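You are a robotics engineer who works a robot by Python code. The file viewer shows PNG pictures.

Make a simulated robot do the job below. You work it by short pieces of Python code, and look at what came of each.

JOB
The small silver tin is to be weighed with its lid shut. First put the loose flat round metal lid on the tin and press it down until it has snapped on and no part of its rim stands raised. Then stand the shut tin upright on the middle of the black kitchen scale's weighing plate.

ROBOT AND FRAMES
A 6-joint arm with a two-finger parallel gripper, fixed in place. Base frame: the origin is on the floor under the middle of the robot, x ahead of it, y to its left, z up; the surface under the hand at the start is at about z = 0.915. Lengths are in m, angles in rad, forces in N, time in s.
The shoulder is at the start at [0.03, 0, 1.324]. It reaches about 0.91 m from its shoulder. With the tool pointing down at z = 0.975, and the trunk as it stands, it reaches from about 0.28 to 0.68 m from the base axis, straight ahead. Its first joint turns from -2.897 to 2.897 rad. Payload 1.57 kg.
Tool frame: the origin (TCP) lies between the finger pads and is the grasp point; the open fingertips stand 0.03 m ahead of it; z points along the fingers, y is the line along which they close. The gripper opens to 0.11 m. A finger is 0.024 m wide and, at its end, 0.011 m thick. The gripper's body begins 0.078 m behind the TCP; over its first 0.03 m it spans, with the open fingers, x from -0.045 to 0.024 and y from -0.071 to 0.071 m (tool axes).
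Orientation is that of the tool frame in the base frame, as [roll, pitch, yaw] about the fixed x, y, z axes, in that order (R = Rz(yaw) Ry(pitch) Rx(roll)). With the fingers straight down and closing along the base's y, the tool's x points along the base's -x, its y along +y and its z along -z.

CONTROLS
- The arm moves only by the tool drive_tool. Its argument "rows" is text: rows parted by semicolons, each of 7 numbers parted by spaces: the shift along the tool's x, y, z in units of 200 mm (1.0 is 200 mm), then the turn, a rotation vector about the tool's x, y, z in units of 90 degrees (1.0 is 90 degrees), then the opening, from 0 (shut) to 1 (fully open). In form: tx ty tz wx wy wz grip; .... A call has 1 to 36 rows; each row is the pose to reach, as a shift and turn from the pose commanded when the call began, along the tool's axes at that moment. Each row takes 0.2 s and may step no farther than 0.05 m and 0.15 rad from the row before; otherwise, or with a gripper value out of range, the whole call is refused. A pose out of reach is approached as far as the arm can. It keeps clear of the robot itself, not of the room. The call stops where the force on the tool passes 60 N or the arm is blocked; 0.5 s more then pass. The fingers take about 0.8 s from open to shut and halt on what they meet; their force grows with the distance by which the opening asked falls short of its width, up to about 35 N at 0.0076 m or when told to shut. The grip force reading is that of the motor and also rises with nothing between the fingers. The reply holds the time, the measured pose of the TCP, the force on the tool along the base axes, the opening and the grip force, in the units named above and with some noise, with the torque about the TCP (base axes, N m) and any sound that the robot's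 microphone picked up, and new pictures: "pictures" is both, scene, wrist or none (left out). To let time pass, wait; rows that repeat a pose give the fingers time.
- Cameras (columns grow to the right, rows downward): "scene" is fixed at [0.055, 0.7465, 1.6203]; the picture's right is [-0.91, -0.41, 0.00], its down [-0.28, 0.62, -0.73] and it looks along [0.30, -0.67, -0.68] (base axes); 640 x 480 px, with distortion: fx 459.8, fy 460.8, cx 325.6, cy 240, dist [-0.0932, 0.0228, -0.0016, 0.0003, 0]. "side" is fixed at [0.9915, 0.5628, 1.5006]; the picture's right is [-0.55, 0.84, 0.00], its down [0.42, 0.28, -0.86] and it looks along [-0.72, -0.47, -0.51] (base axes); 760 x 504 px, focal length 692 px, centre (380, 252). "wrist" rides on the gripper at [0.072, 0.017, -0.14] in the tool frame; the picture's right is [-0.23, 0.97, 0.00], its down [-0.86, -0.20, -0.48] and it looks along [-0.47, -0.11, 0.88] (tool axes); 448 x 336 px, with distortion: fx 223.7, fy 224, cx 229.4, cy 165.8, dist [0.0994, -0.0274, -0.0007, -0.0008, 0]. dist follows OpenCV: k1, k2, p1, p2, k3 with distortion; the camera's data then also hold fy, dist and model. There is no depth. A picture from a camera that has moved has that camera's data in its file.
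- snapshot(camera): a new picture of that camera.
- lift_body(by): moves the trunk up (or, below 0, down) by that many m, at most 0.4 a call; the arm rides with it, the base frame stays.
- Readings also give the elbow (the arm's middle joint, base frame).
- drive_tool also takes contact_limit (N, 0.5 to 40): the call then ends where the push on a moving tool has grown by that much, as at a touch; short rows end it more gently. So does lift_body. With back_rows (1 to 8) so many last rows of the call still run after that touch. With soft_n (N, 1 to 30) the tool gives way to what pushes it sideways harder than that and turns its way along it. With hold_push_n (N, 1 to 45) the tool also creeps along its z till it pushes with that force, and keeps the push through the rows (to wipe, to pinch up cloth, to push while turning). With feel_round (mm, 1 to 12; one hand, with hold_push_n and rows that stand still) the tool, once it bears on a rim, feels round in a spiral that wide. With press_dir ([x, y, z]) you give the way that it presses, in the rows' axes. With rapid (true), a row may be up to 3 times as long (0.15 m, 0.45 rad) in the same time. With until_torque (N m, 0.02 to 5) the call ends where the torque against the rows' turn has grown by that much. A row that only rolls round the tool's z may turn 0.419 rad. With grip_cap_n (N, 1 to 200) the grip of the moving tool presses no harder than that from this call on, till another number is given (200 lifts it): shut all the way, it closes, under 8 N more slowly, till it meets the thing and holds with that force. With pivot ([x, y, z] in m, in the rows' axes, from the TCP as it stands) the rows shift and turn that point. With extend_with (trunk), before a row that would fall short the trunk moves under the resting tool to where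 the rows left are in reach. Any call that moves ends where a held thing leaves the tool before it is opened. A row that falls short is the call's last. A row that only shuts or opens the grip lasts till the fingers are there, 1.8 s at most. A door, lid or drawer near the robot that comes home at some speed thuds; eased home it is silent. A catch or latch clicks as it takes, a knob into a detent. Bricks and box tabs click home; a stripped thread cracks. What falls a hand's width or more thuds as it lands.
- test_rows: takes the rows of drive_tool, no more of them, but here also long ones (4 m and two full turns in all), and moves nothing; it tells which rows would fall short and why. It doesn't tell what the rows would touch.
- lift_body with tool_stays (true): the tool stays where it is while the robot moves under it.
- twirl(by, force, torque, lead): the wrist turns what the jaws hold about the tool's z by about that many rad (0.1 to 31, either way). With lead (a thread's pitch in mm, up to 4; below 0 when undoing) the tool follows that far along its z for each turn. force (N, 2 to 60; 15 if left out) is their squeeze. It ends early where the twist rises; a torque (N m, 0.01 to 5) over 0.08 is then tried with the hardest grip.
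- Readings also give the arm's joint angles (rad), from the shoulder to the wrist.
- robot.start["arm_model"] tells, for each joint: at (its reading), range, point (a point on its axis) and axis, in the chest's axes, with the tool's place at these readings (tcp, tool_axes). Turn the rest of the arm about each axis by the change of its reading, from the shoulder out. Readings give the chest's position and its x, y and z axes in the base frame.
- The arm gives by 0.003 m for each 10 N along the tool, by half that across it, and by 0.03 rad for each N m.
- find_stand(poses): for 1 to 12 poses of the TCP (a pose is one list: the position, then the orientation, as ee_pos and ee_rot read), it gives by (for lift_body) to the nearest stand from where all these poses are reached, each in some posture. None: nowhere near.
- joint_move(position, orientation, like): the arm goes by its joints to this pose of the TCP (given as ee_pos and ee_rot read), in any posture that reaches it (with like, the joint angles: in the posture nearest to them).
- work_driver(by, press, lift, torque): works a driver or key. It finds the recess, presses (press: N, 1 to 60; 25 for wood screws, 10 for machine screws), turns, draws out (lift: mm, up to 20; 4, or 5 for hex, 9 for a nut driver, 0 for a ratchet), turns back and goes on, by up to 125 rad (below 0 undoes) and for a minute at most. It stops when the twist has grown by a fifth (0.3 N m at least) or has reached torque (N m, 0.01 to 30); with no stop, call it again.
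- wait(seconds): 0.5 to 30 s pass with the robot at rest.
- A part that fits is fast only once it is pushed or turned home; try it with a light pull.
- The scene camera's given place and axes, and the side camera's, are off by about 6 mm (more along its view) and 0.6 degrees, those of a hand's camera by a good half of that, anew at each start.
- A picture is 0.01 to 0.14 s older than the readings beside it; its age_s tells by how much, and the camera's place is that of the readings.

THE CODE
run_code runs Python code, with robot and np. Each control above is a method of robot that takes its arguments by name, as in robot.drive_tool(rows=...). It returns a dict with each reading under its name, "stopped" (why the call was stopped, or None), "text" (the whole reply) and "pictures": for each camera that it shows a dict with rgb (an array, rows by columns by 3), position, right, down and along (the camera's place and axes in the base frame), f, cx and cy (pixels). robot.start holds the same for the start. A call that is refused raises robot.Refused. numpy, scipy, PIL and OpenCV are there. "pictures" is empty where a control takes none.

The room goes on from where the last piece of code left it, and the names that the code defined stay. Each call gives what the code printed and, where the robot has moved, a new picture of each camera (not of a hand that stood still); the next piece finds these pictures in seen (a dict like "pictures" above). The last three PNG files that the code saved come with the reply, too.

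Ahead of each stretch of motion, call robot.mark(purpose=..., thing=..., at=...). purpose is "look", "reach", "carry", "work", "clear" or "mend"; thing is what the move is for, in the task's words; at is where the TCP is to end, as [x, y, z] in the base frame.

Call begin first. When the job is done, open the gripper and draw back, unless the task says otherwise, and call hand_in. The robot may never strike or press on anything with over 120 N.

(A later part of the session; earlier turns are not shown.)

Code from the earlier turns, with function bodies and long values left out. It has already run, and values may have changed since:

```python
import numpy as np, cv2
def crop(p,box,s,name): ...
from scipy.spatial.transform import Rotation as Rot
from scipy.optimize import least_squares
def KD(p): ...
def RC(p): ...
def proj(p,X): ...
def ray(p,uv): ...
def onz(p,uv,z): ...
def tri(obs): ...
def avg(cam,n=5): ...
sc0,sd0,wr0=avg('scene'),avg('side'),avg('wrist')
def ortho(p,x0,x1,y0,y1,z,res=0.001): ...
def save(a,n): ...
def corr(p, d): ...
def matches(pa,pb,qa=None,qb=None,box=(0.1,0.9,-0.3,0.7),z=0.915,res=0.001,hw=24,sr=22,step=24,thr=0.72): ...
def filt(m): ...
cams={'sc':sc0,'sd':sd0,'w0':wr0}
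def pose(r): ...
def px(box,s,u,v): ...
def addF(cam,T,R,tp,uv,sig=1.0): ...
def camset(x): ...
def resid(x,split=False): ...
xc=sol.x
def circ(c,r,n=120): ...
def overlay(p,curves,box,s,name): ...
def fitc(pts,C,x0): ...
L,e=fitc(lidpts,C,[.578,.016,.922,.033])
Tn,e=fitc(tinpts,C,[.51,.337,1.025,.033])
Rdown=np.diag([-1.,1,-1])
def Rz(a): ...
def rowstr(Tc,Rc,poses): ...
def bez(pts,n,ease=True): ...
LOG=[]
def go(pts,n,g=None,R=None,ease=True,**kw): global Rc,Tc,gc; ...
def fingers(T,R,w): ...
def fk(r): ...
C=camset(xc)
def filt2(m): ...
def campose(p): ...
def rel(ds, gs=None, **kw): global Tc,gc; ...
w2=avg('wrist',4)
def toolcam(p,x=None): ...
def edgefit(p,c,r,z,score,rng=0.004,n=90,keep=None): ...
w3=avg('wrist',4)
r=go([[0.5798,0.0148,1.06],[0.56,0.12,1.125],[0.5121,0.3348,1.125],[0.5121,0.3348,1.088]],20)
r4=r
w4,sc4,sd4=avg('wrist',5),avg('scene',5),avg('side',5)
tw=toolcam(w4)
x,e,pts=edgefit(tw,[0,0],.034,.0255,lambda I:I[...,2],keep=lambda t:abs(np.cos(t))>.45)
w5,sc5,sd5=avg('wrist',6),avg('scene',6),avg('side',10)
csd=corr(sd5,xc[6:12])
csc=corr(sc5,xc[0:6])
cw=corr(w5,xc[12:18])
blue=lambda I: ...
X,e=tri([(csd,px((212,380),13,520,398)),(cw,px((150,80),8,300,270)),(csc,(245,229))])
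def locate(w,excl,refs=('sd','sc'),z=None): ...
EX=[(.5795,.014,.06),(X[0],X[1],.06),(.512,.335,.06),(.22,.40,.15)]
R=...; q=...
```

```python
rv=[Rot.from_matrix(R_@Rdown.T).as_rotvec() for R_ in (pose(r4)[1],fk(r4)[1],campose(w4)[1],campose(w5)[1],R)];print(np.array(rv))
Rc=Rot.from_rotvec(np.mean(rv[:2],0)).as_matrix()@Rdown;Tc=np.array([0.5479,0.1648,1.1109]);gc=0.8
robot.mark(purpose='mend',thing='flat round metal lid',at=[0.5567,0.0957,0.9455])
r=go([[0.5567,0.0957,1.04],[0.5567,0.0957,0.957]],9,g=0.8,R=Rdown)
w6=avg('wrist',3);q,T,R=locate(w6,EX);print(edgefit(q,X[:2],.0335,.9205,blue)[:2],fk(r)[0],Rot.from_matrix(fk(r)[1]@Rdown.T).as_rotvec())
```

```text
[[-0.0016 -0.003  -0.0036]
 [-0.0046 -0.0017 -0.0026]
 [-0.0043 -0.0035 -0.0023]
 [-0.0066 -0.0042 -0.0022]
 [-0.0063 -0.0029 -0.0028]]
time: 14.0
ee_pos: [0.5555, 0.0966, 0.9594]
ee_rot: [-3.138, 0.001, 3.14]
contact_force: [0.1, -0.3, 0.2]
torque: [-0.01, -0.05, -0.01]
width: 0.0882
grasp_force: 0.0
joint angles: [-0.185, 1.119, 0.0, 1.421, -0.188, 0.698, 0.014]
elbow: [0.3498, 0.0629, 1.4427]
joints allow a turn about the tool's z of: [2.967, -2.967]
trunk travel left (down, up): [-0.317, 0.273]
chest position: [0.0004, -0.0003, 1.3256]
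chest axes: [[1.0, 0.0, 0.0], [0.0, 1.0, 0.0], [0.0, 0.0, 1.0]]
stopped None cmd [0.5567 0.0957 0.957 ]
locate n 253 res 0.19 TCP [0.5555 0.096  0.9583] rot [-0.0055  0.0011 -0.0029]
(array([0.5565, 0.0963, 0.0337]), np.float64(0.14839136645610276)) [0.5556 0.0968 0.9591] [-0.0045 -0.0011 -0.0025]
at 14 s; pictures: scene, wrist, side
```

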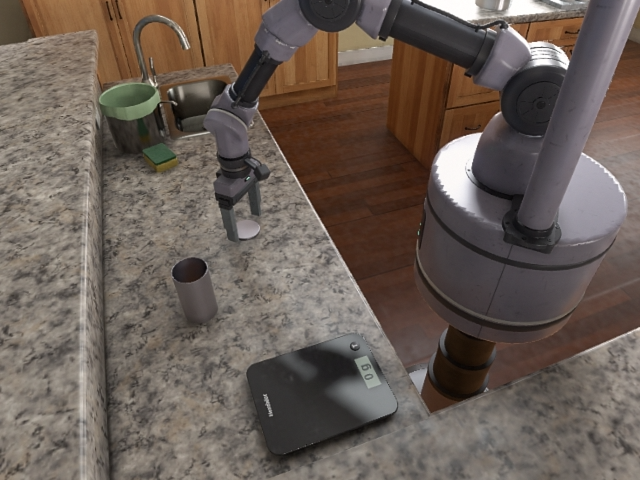

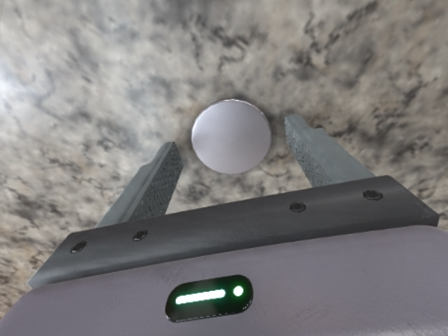

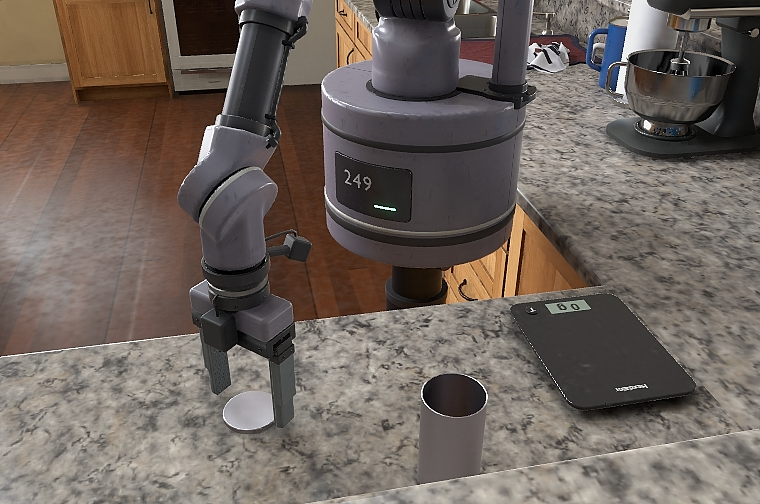

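```python
def rel(ds,gs=None,rv=None,**kw):
    global Tc,gc
    gs=[gc]*len(ds) if gs is None else gs
    R=Rc if rv is None else Rot.from_rotvec(rv).as_matrix()@Rc
    r=robot.drive_tool(rows=rowstr(Tc,Rc,[(Tc+np.array(d),R,g) for d,g in zip(ds,gs)]),**kw)
    Tc=Tc+np.array(ds[-1]);gc=gs[-1]
    T,R=fk(r)
    if r['stopped']: Tc=T-[0,0,.0005]
    LOG.append(r);print('\n'.join(l for l in r['text'].split('\n') if not l.startswith(('chest','trunk','elbow','joints allow'))));print('cmd',Tc,'fk',T,Rot.from_matrix(R@Rdown.T).as_rotvec());return r
zs=[-.003,-.006,-.008,-.010]+list(-.010-.0008*np.arange(1,9))
r=rel([[0.0009,-0.0002,z] for z in zs],[0.71]*len(zs),rv=[0.0045,0,0],contact_limit=3)
w7=avg('wrist',3);q,T,R=locate(w7,EX);print(edgefit(toolcam(w7),[0,0],.034,.025,blue)[:2])
crop(avg('side',5),(200,370,305,445),10,'a.png')
```

```text
time: 16.3
ee_pos: [0.5569, 0.0957, 0.9452]
ee_rot: [3.138, -0.005, 3.14]
contact_force: [-0.4, 0.0, -0.2]
torque: [-0.03, 0.02, -0.01]
width: 0.0783
grasp_force: 0.0
joint angles: [-0.178, 1.155, 0.0, 1.389, -0.175, 0.698, -0.005]
stopped in row 9: the force on the tool changed by as much as was asked; the commanded pose now lies on the row's line, as far along as the tool got
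cmd [0.5579 0.0953 0.9459] fk [0.5579 0.0953 0.9464] [ 0.0021  0.0042 -0.0012]
locate n 192 res 0.22 TCP [0.5578 0.0952 0.9454] rot [ 0.0014  0.0049 -0.0026]
(array([0.001 , 0.0012, 0.0338]), np.float64(0.18712770723865524))
at 16 s; pictures: scene, wrist, side, a.png
```

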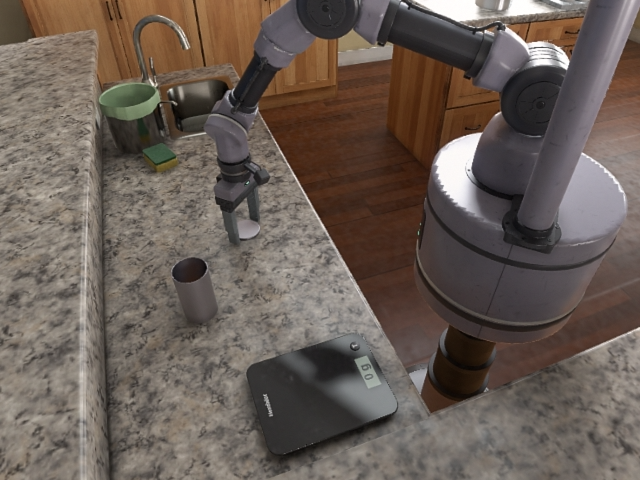

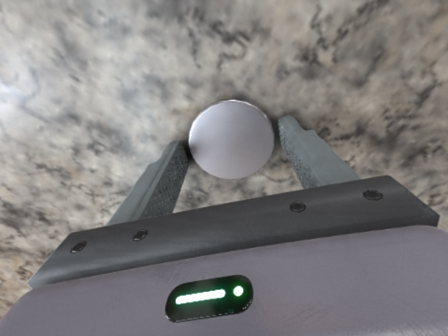

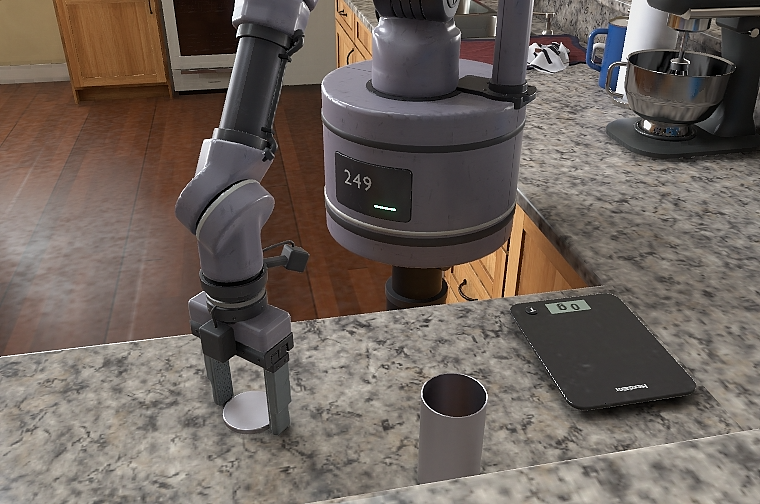

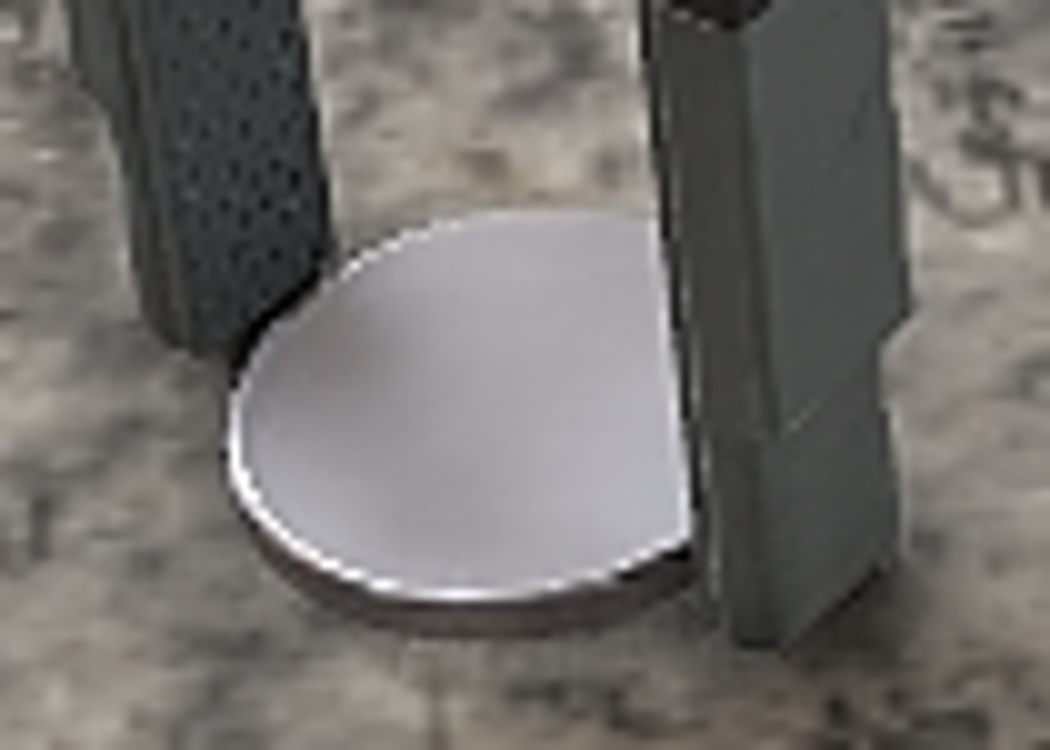

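```python
r=rel([[0,0,-.0002]]*4,[0,0,0,0],grip_cap_n=7)
kp=lambda t:abs(np.cos(t))>.45
w8=avg('wrist',3);q,T,R=locate(w8,EX);print(edgefit(toolcam(w8),[0,0],.034,.025,blue,keep=kp)[:2])
```

```text
time: 18.3
ee_pos: [0.5566, 0.0964, 0.9448]
ee_rot: [-3.141, -0.003, 3.14]
contact_force: [0.5, -0.3, -0.3]
mean force: [0.11, 0.19, 0.14]
torque: [0.0, 0.05, -0.01]
width: 0.0679
grasp_force: 5.6
joint angles: [-0.182, 1.155, 0.0, 1.391, -0.176, 0.695, 0.003]
cmd [0.5579 0.0953 0.9457] fk [0.5572 0.0971 0.9461] [ 0.0011  0.0035 -0.0029]
locate n 207 res 0.27 TCP [0.5574 0.096  0.9453] rot [-0.      0.0041 -0.0037]
(array([0.0004, 0.0008, 0.0337]), np.float64(0.24309167800341813))
at 18 s; pictures: scene, wrist, side
```

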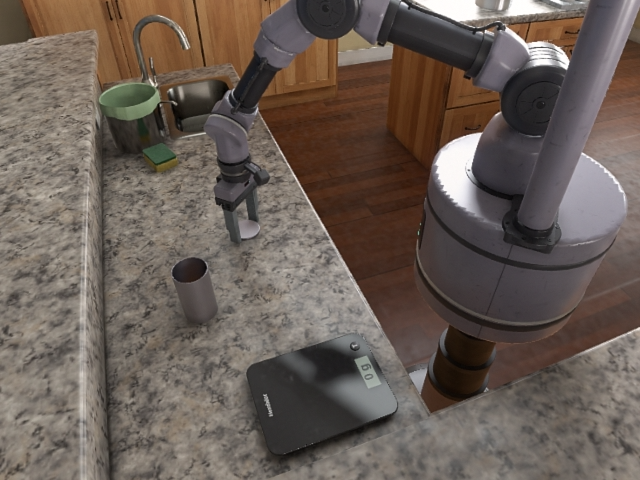

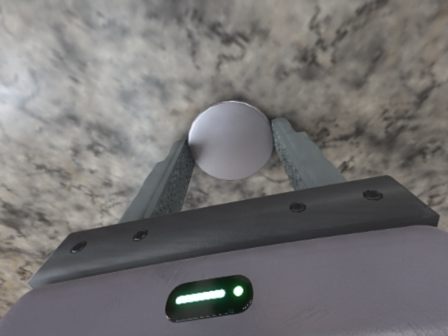

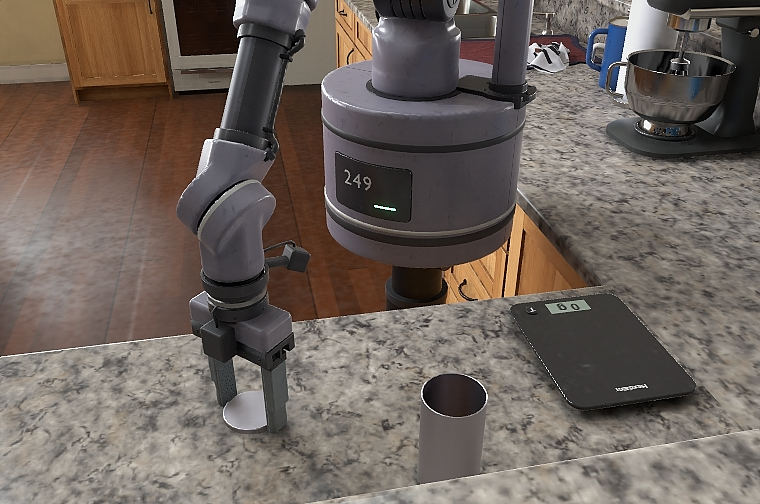

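```python
robot.mark(purpose='carry',thing='flat round metal lid',at=[0.5121,0.3348,1.058])
r=rel([[0,0,z] for z in (.001,.004,.008,.010)])
w9=avg('wrist',3);print(edgefit(toolcam(w9),[0,0],.034,.025,blue,keep=kp)[0]*1000)
r=robot.wait(seconds=1.5);print(r['width'],r['grasp_force'],r['text'][:200])
w10=avg('wrist',3);print(edgefit(toolcam(w10),[0,0],.034,.025,blue,keep=kp)[0]*1000)
print(edgefit(toolcam(w8),[0,0],.034,.025,blue,keep=kp)[0]*1000)
crop(avg('side',5),(200,365,305,440),10,'a.png')
overlay(toolcam(w10),[circ([.0004,.0008,.025],.0337)],(160,85,310,195),7,'b.png')
```

```text
time: 19.5
ee_pos: [0.5562, 0.0956, 0.9557]
ee_rot: [3.14, -0.003, 3.14]
contact_force: [0.5, 0.0, 0.4]
torque: [0.0, -0.01, 0.0]
width: 0.0679
grasp_force: 5.8
joint angles: [-0.18, 1.127, 0.0, 1.41, -0.178, 0.703, -0.002]
cmd [0.5579 0.0953 0.9557] fk [0.5571 0.096  0.9571] [ 0.0016  0.0013 -0.0022]
[ 0.3856  0.8442 33.8204]
0.0679 6.0 time: 21.0
ee_pos: [0.5563, 0.0957, 0.9556]
ee_rot: [3.14, -0.003, 3.14]
contact_force: [1.2, -0.1, 0.2]
mean force: [0.06, 0.17, -0.15]
torque: [0.02, -0.02, 0.03]
width: 0.0679
grasp_force: 6.0
join
[ 0.4035  0.8499 33.8016]
[ 0.4481  0.7697 33.7071]
at 21 s; pictures: scene, wrist, side, a.png, b.png
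```

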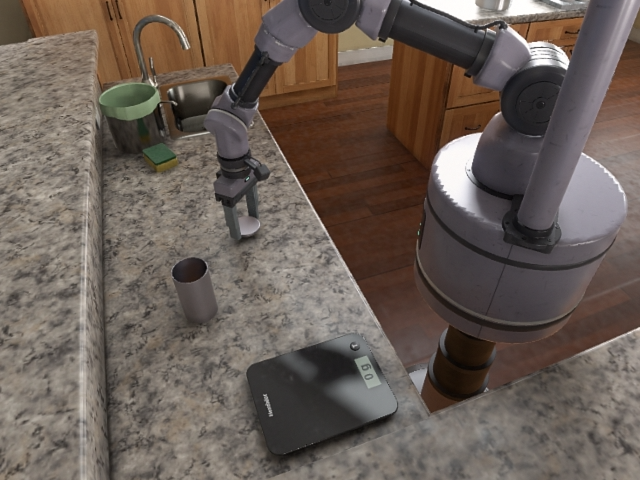

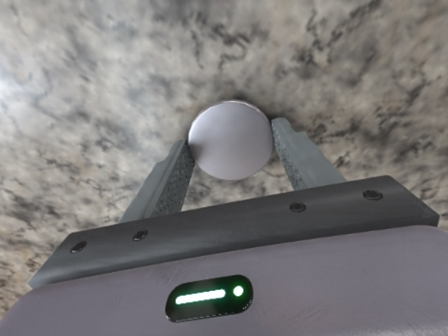

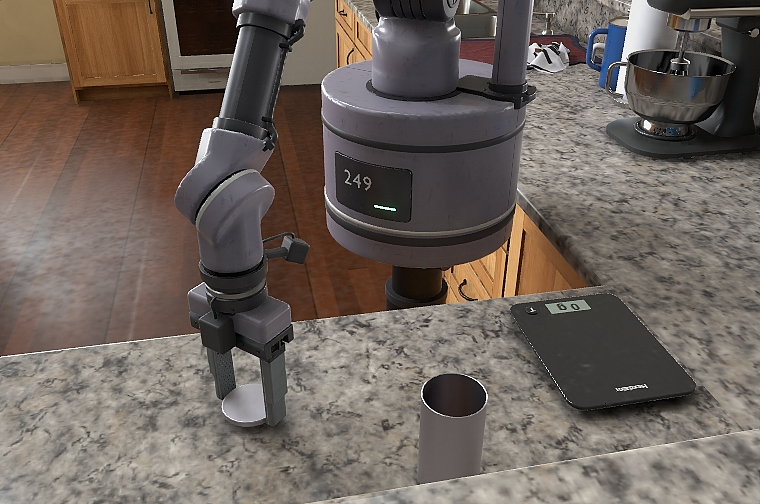

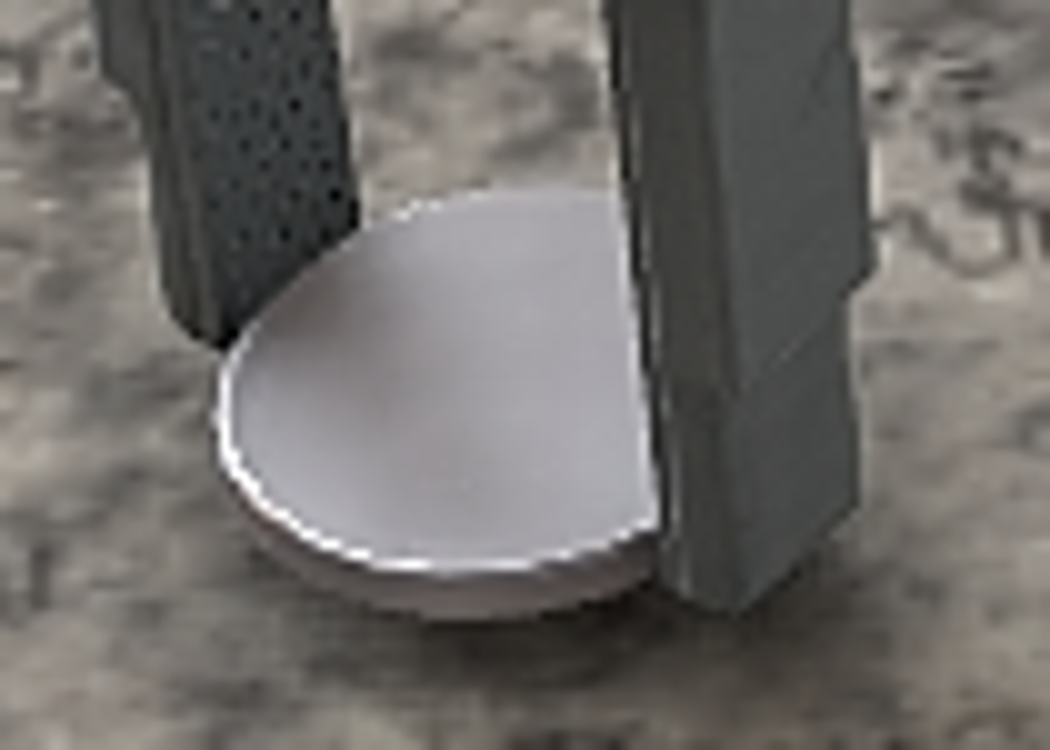

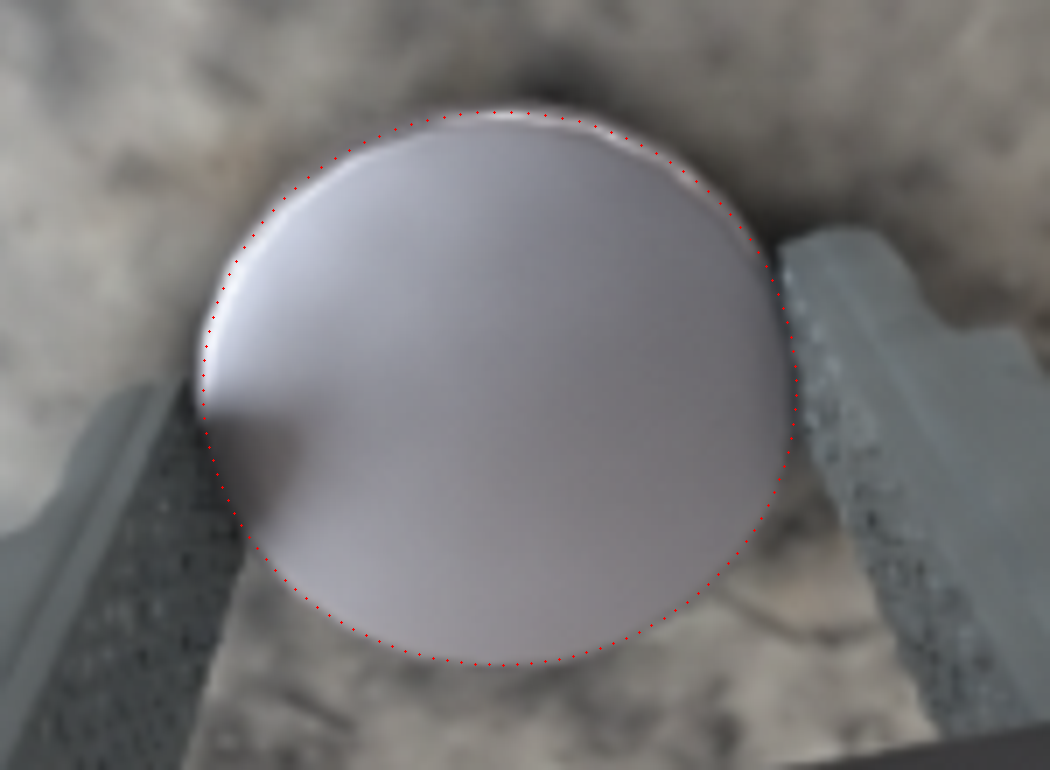

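```python
Tc=np.array([0.5570,0.0957,0.9556])
r=go([[0.555,0.105,1.04],[0.54,0.19,1.10],[0.5125,0.3342,1.105],[0.5125,0.3342,1.083]],22)
r11=r
w11,sc11,sd11=avg('wrist',5),avg('scene',5),avg('side',5)
print(fk(r)[0],campose(w11)[0])
q11,T11,R11=locate(w11,EX)
x=edgefit(toolcam(w11),[0,0],.034,.025,blue,keep=kp);print(x[:2])
lidT=circ([.0004,.0008,.025],.0338)
overlay(q11,[T11+lidT@R11.T,circ(Tn[:3],Tn[3])],(160,55,310,195),7,'a.png')
overlay(corr(sd11,xc[6:12]),[T11+lidT@R11.T,circ(Tn[:3],Tn[3])],(405,330,510,435),10,'b.png')
overlay(corr(sc11,xc[0:6]),[T11+lidT@R11.T,circ(Tn[:3],Tn[3])],(155,225,225,295),14,'c.png')
```

```text
time: 25.6
ee_pos: [0.5147, 0.3346, 1.0825]
ee_rot: [-3.141, -0.003, 3.14]
contact_force: [0.3, 0.9, 0.9]
torque: [0.01, 0.04, -0.01]
width: 0.0679
grasp_force: 5.6
joint angles: [-0.604, 1.002, 0.0, 1.185, -0.302, 1.124, 0.302]
elbow: [0.283, 0.1731, 1.477]
joints allow a turn about the tool's z of: [2.618, -3.316]
trunk travel left (down, up): [-0.317, 0.273]
chest position: [0.0004, -0.0003, 1.3256]
chest axes: [[1.0, 0.0, -0.0001], [0.0, 1.0, 0.0], [0.0001, 0.0, 1.0]]
stopped None cmd [0.5125 0.3342 1.083 ]
[0.5134 0.3337 1.0833] [0.5151 0.334  1.0832]
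locate n 586 res 0.24 TCP [0.514  0.3334 1.0834] rot [-0.002   0.0044 -0.0026]
(array([0.0005, 0.001 , 0.034 ]), np.float64(0.3727594119079143))
at 26 s; pictures: scene, wrist, side, a.png, b.png, c.png
```

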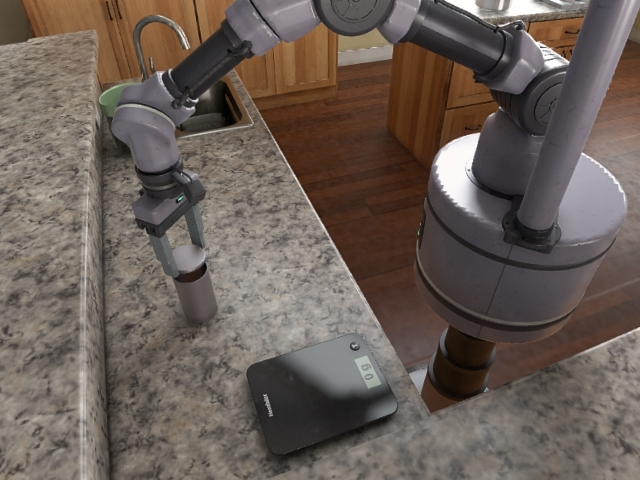

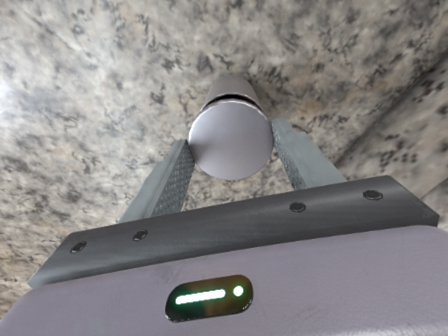

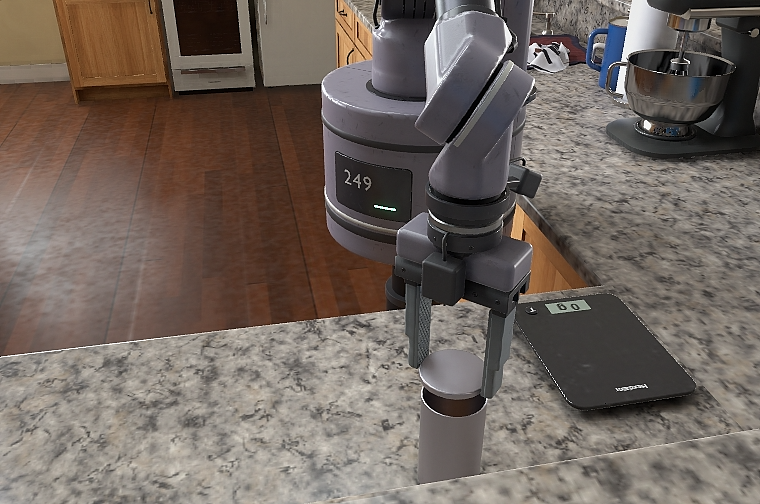

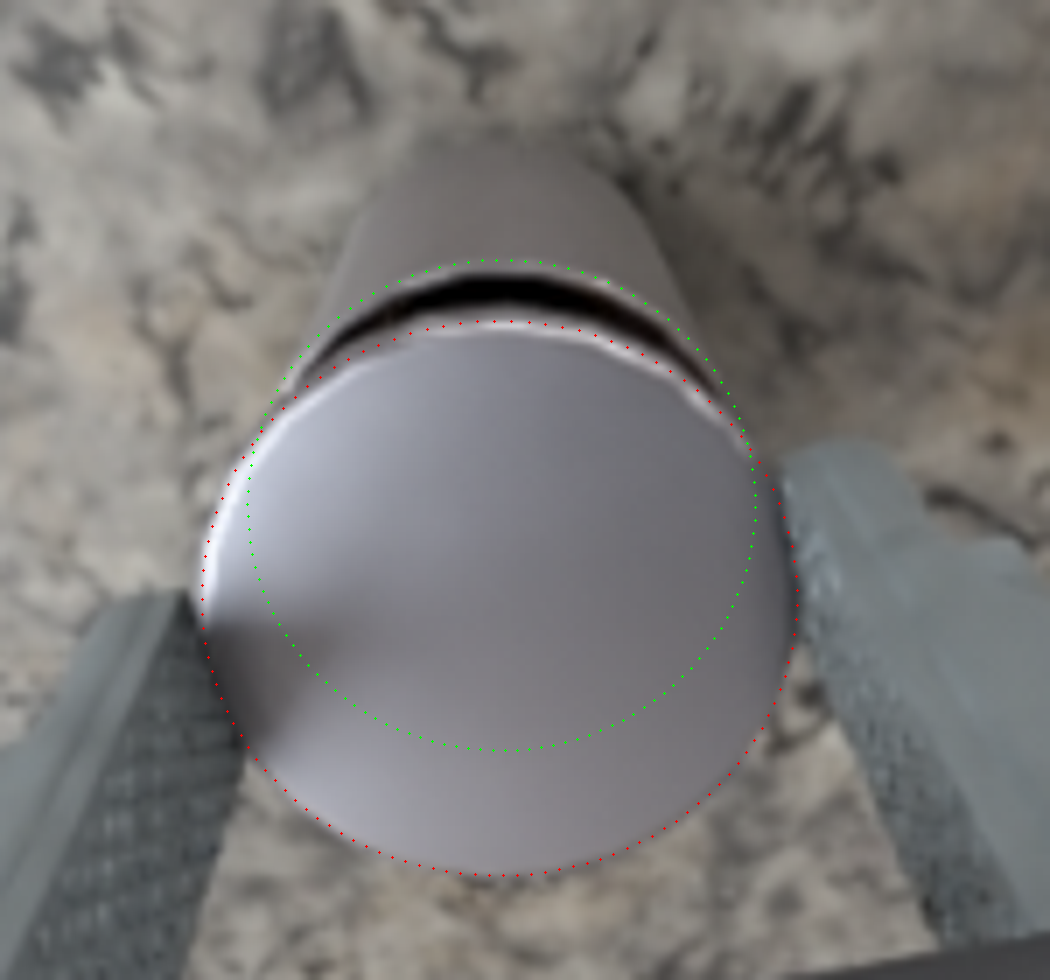

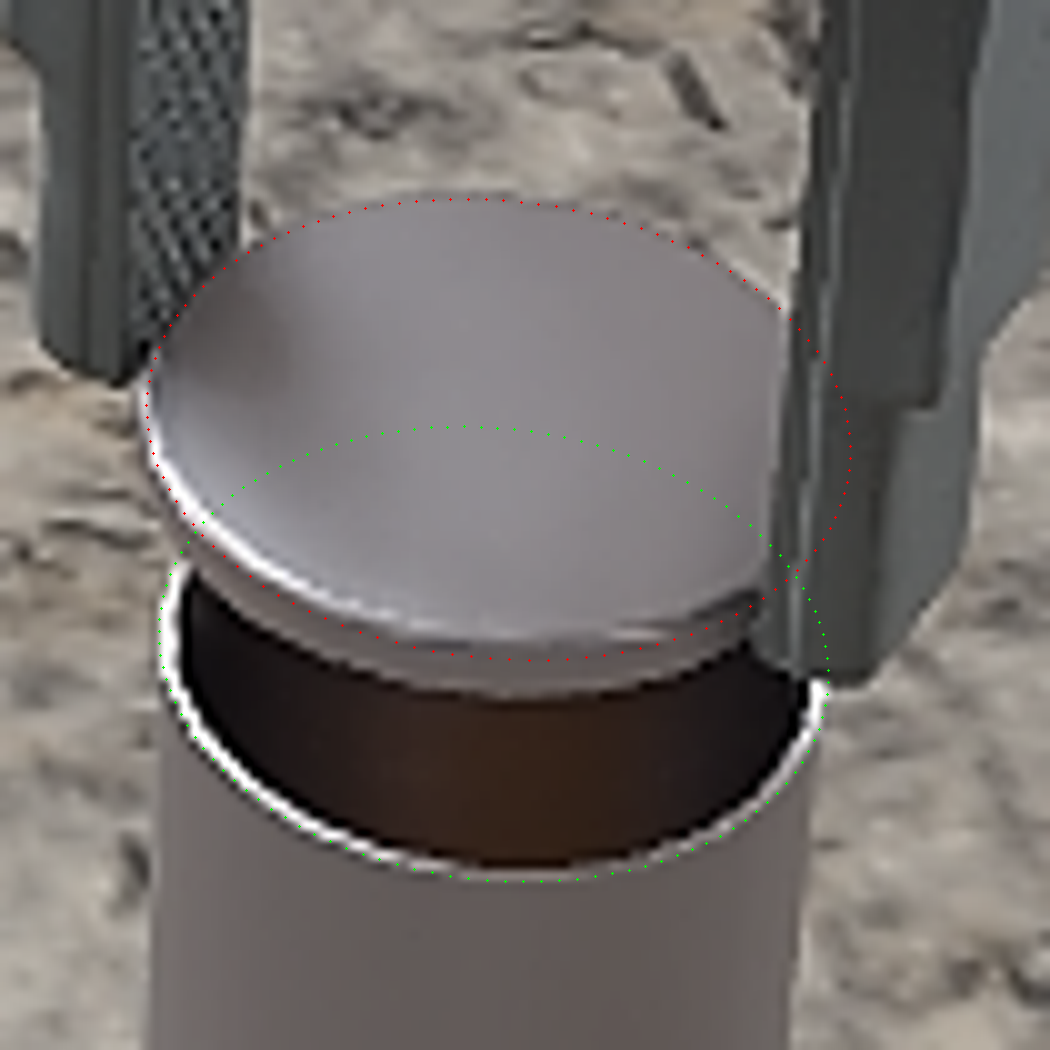

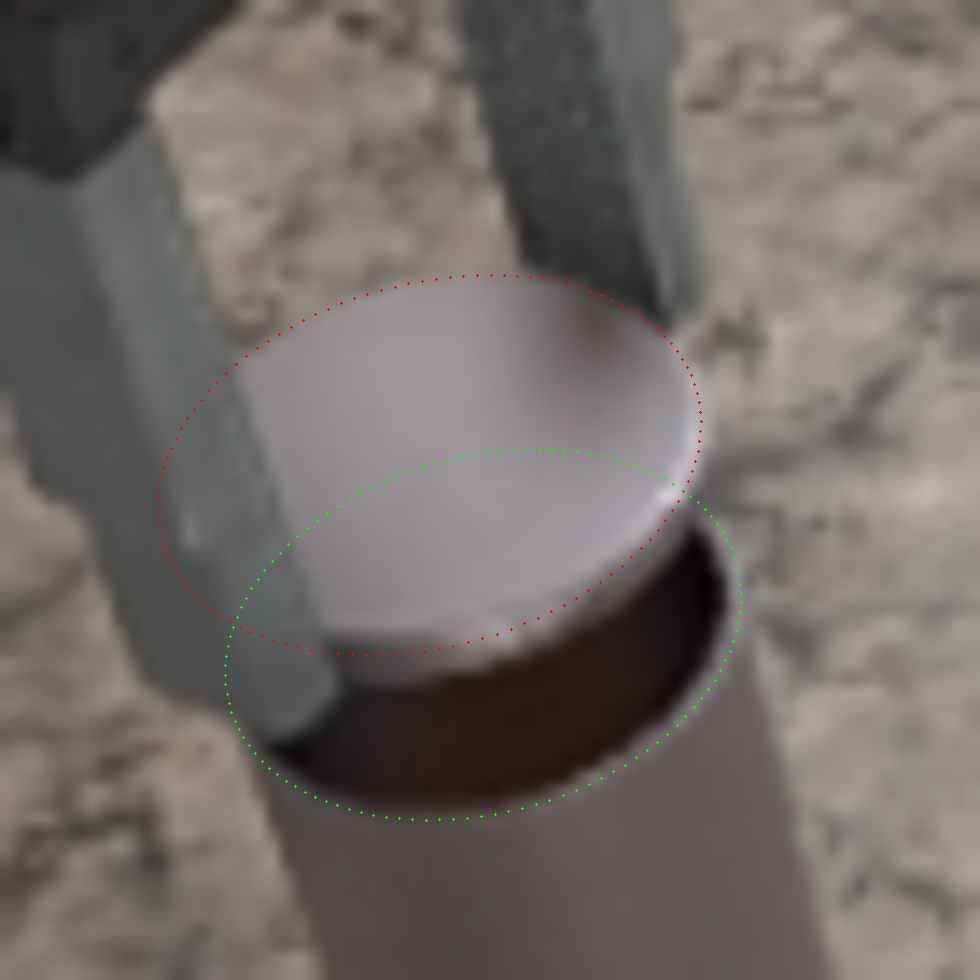

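```python
gray=lambda I:I.mean(2); ngray=lambda I:-I.mean(2)
q5,_,_=locate(w5,EX)
def edgepx(p,c,r,z,score,rng=.002,keep=None):
    _,_,pts=edgefit(p,c,r,z,score,rng=rng,n=120,keep=keep); return p,proj(p,pts)
def arc(a,h): return lambda t:np.cos(t-np.radians(a))>np.cos(np.radians(h))
def fit3(obs,x0,fixr=None):
    def f(x): return np.concatenate([np.linalg.norm(onz(p,v,x[2])[:,:2]-x[:2],axis=1)-(fixr or x[3]) for p,v in obs])*3000
    s=least_squares(f,x0,x_scale=.01,loss='soft_l1'); return s.x,s.fun.std()/3
o=[edgepx(C['sd'],Tn[:2],.0315,Tn[2],ngray),edgepx(C['sc'],Tn[:2],.0315,Tn[2],ngray,rng=.003)]
print(fit3(o,Tn))
o2=[edgepx(q5,Tn[:2],.0315,Tn[2],ngray,keep=arc(-70,70)),edgepx(q11,Tn[:2],.0315,Tn[2],ngray,rng=.0015,keep=arc(170,40))]
Ti,e=fit3(o+o2,Tn);print(Ti,e)
for p,v in o+o2: print(np.mean(np.linalg.norm(onz(p,v,Ti[2])[:,:2]-Ti[:2],axis=1)))
csd=corr(sd11,xc[6:12]);csc=corr(sc11,xc[0:6])
lc=[.5135,.3342]
ob=[edgepx(csd,lc,.034,1.0534,gray,keep=arc(15,40)),edgepx(csc,lc,.034,1.0534,gray,rng=.003,keep=arc(155,35)),edgepx(q11,lc,.034,1.0534,gray,rng=.0012,keep=arc(170,35))]
print(fit3(ob,[.5135,.3342,1.0534,.034],fixr=.034),fit3(ob,[.5135,.3342,1.0534,.034]))
```

```text
locate n 885 res 0.24 TCP [0.5482 0.1643 1.1109] rot [-0.0063 -0.0029 -0.0028]
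(array([0.5121, 0.3348, 1.0291, 0.0312]), np.float64(0.3418978604225702))
[0.5121 0.3348 1.0291 0.0312] 0.3149530428691944
0.03128982939936785
0.031080113236386604
0.031213160453608852
0.031383535800598446
(array([0.5134, 0.3335, 1.0536, 0.034 ]), np.float64(0.5659579648454218)) (array([0.5134, 0.3335, 1.0536, 0.034 ]), np.float64(0.566331429992851))
at 26 s; pictures: none, as the robot has not moved
```

```python
r=rel([[-.0013*f,.001*f,-.0205*e] for f,e in zip((.5,1,1,1,1),(.15,.45,.75,.93,1))])
def look(tag='',ov=True):
    w,sc_,sd_=avg('wrist',4),avg('scene',4),avg('side',4)
    q,T,R=locate(w,EX);csd=corr(sd_,xc[6:12]);csc=corr(sc_,xc[0:6])
    return w,q,T,R,csd,csc
w12,q,T,R,csd,csc=look()
print(edgefit(toolcam(w12),[0,0],.034,.025,blue,keep=kp)[:2])
print('lid',T+R@[.0004,.0004,.03])
lb=T+circ([.0004,.0004,.03],.034)@R.T
overlay(q,[lb,circ(Tn[:3],Tn[3])],(160,55,310,195),7,'a.png')
overlay(csd,[lb,circ(Tn[:3],Tn[3])],(405,340,510,435),10,'b.png')
overlay(csc,[lb,circ(Tn[:3],Tn[3])],(155,230,225,300),14,'c.png')
```

```text
time: 26.9
ee_pos: [0.5119, 0.3351, 1.0624]
ee_rot: [-3.141, -0.003, 3.14]
contact_force: [0.3, 0.6, 0.4]
torque: [-0.02, -0.03, 0.03]
width: 0.0679
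grasp_force: 5.3
joint angles: [-0.607, 1.033, 0.0, 1.189, -0.288, 1.079, 0.318]
cmd [0.5112 0.3352 1.0625] fk [0.512 0.335 1.064] [ 0.0003  0.0034 -0.0038]
locate n 504 res 0.2 TCP [0.5124 0.3341 1.0627] rot [-0.0009  0.0045 -0.0036]
(array([0.0001, 0.001 , 0.0339]), np.float64(0.27287372537281723))
lid [0.5119 0.3345 1.0327]
at 27 s; pictures: scene, wrist, side, a.png, b.png, c.png
```

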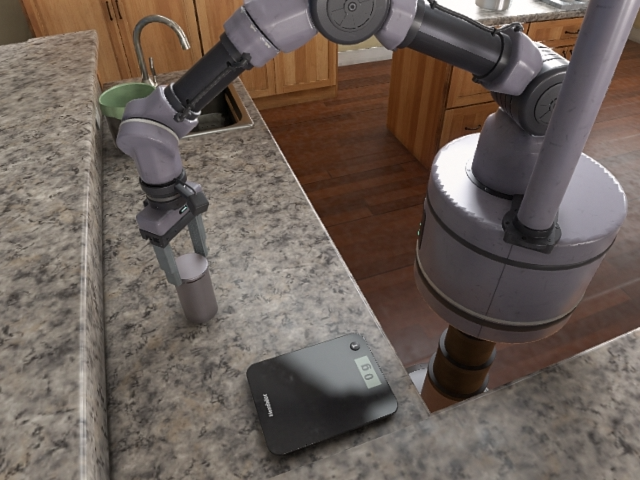

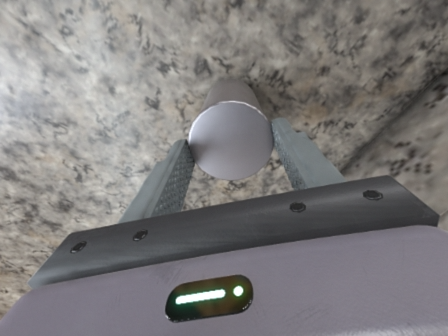

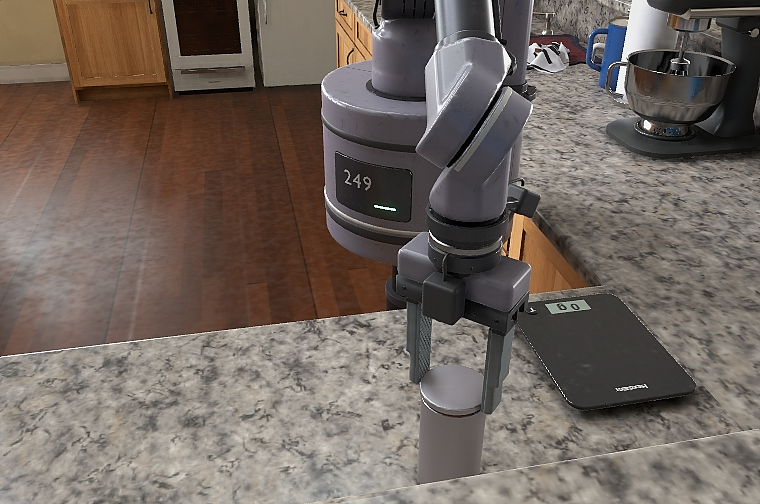

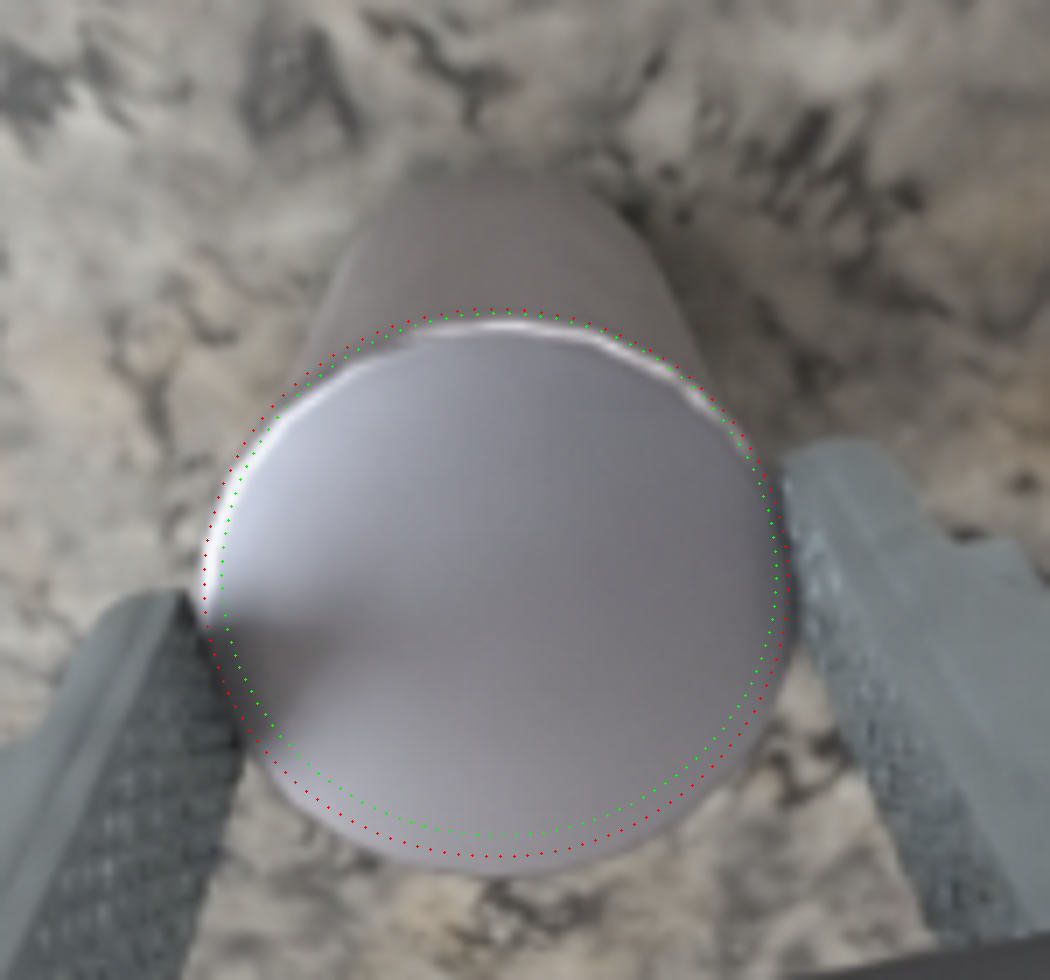

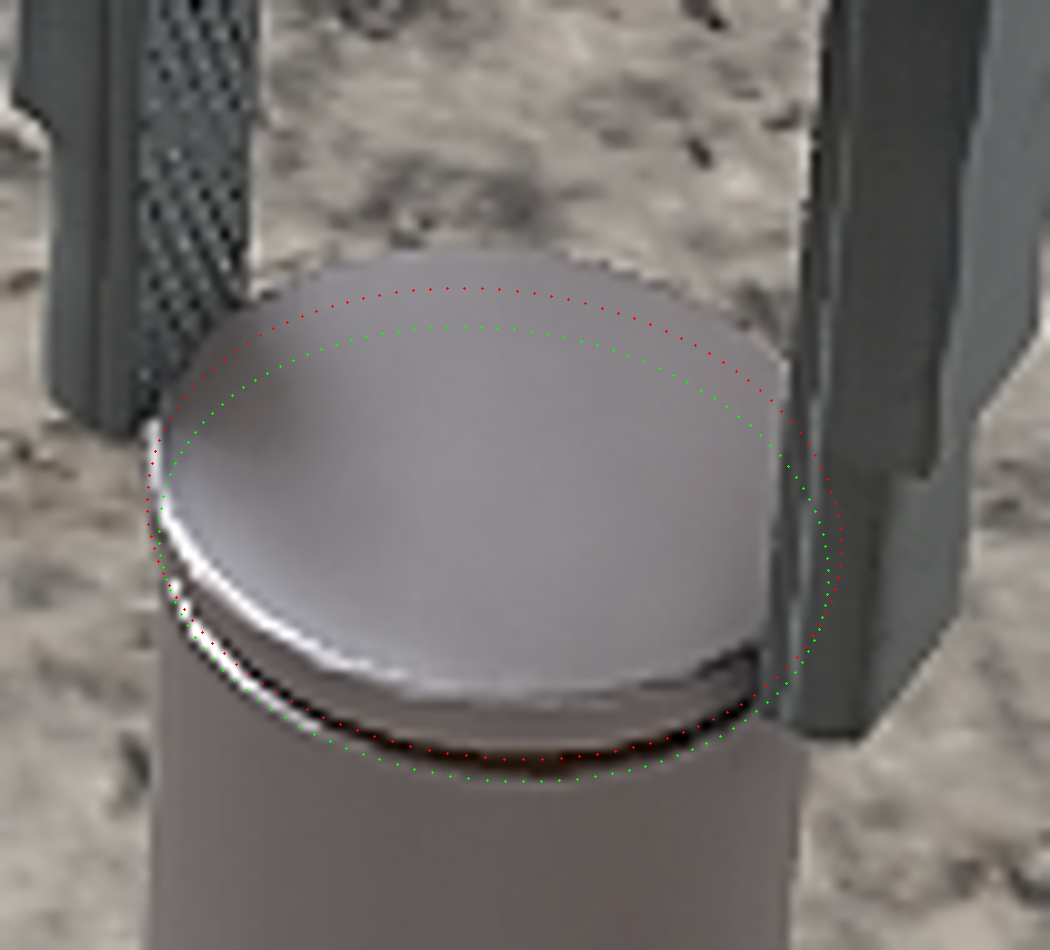

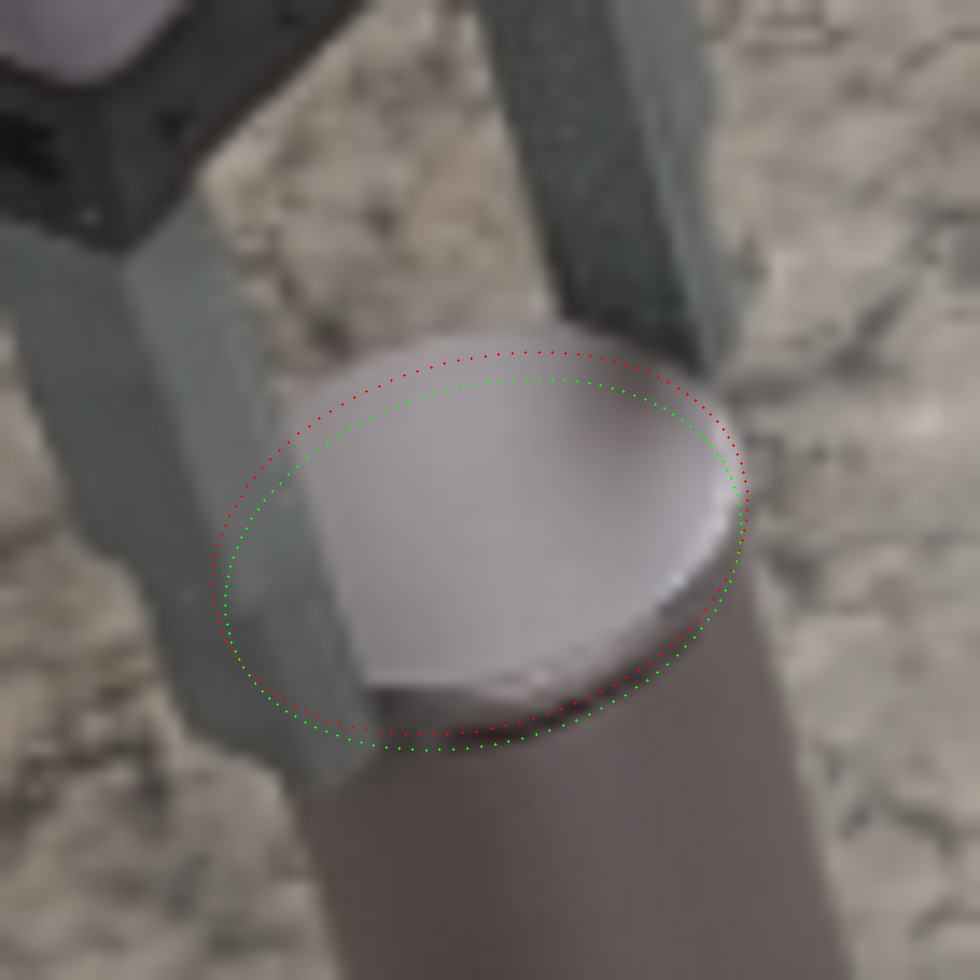

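```python
r=rel([[0.0001,0.0001,-.0008*i] for i in range(1,14)],contact_limit=3)
w13,q,T,R,csd,csc=look()
print(edgefit(toolcam(w13),[0,0],.034,.025,blue,keep=kp)[:2])
print('lid',T+R@[.0004,.0004,.03])
lb=T+circ([.0004,.0004,.03],.034,60)@R.T
overlay(q,[lb],(160,55,310,195),7,'a.png')
overlay(csd,[lb],(405,340,510,435),10,'b.png')
overlay(csc,[lb],(155,230,225,300),14,'c.png')
```

```text
time: 28.3
ee_pos: [0.511, 0.3352, 1.0605]
ee_rot: [-3.141, -0.003, 3.14]
contact_force: [-0.1, 0.4, -0.2]
torque: [0.01, -0.01, 0.0]
width: 0.0679
grasp_force: 5.7
joint angles: [-0.607, 1.037, 0.0, 1.189, -0.286, 1.073, 0.319]
stopped in row 5: the force on the tool changed by as much as was asked; the commanded pose now lies on the row's line, as far along as the tool got
cmd [0.5122 0.335  1.0611] fk [0.5122 0.335  1.0616] [ 0.0011  0.0026 -0.003 ]
locate n 499 res 0.19 TCP [0.5125 0.3337 1.0602] rot [-0.0009  0.0035 -0.0033]
(array([0.0002, 0.001 , 0.0338]), np.float64(0.2847676464683806))
lid [0.512  0.334  1.0302]
at 28 s; pictures: scene, wrist, side, a.png, b.png, c.png
```

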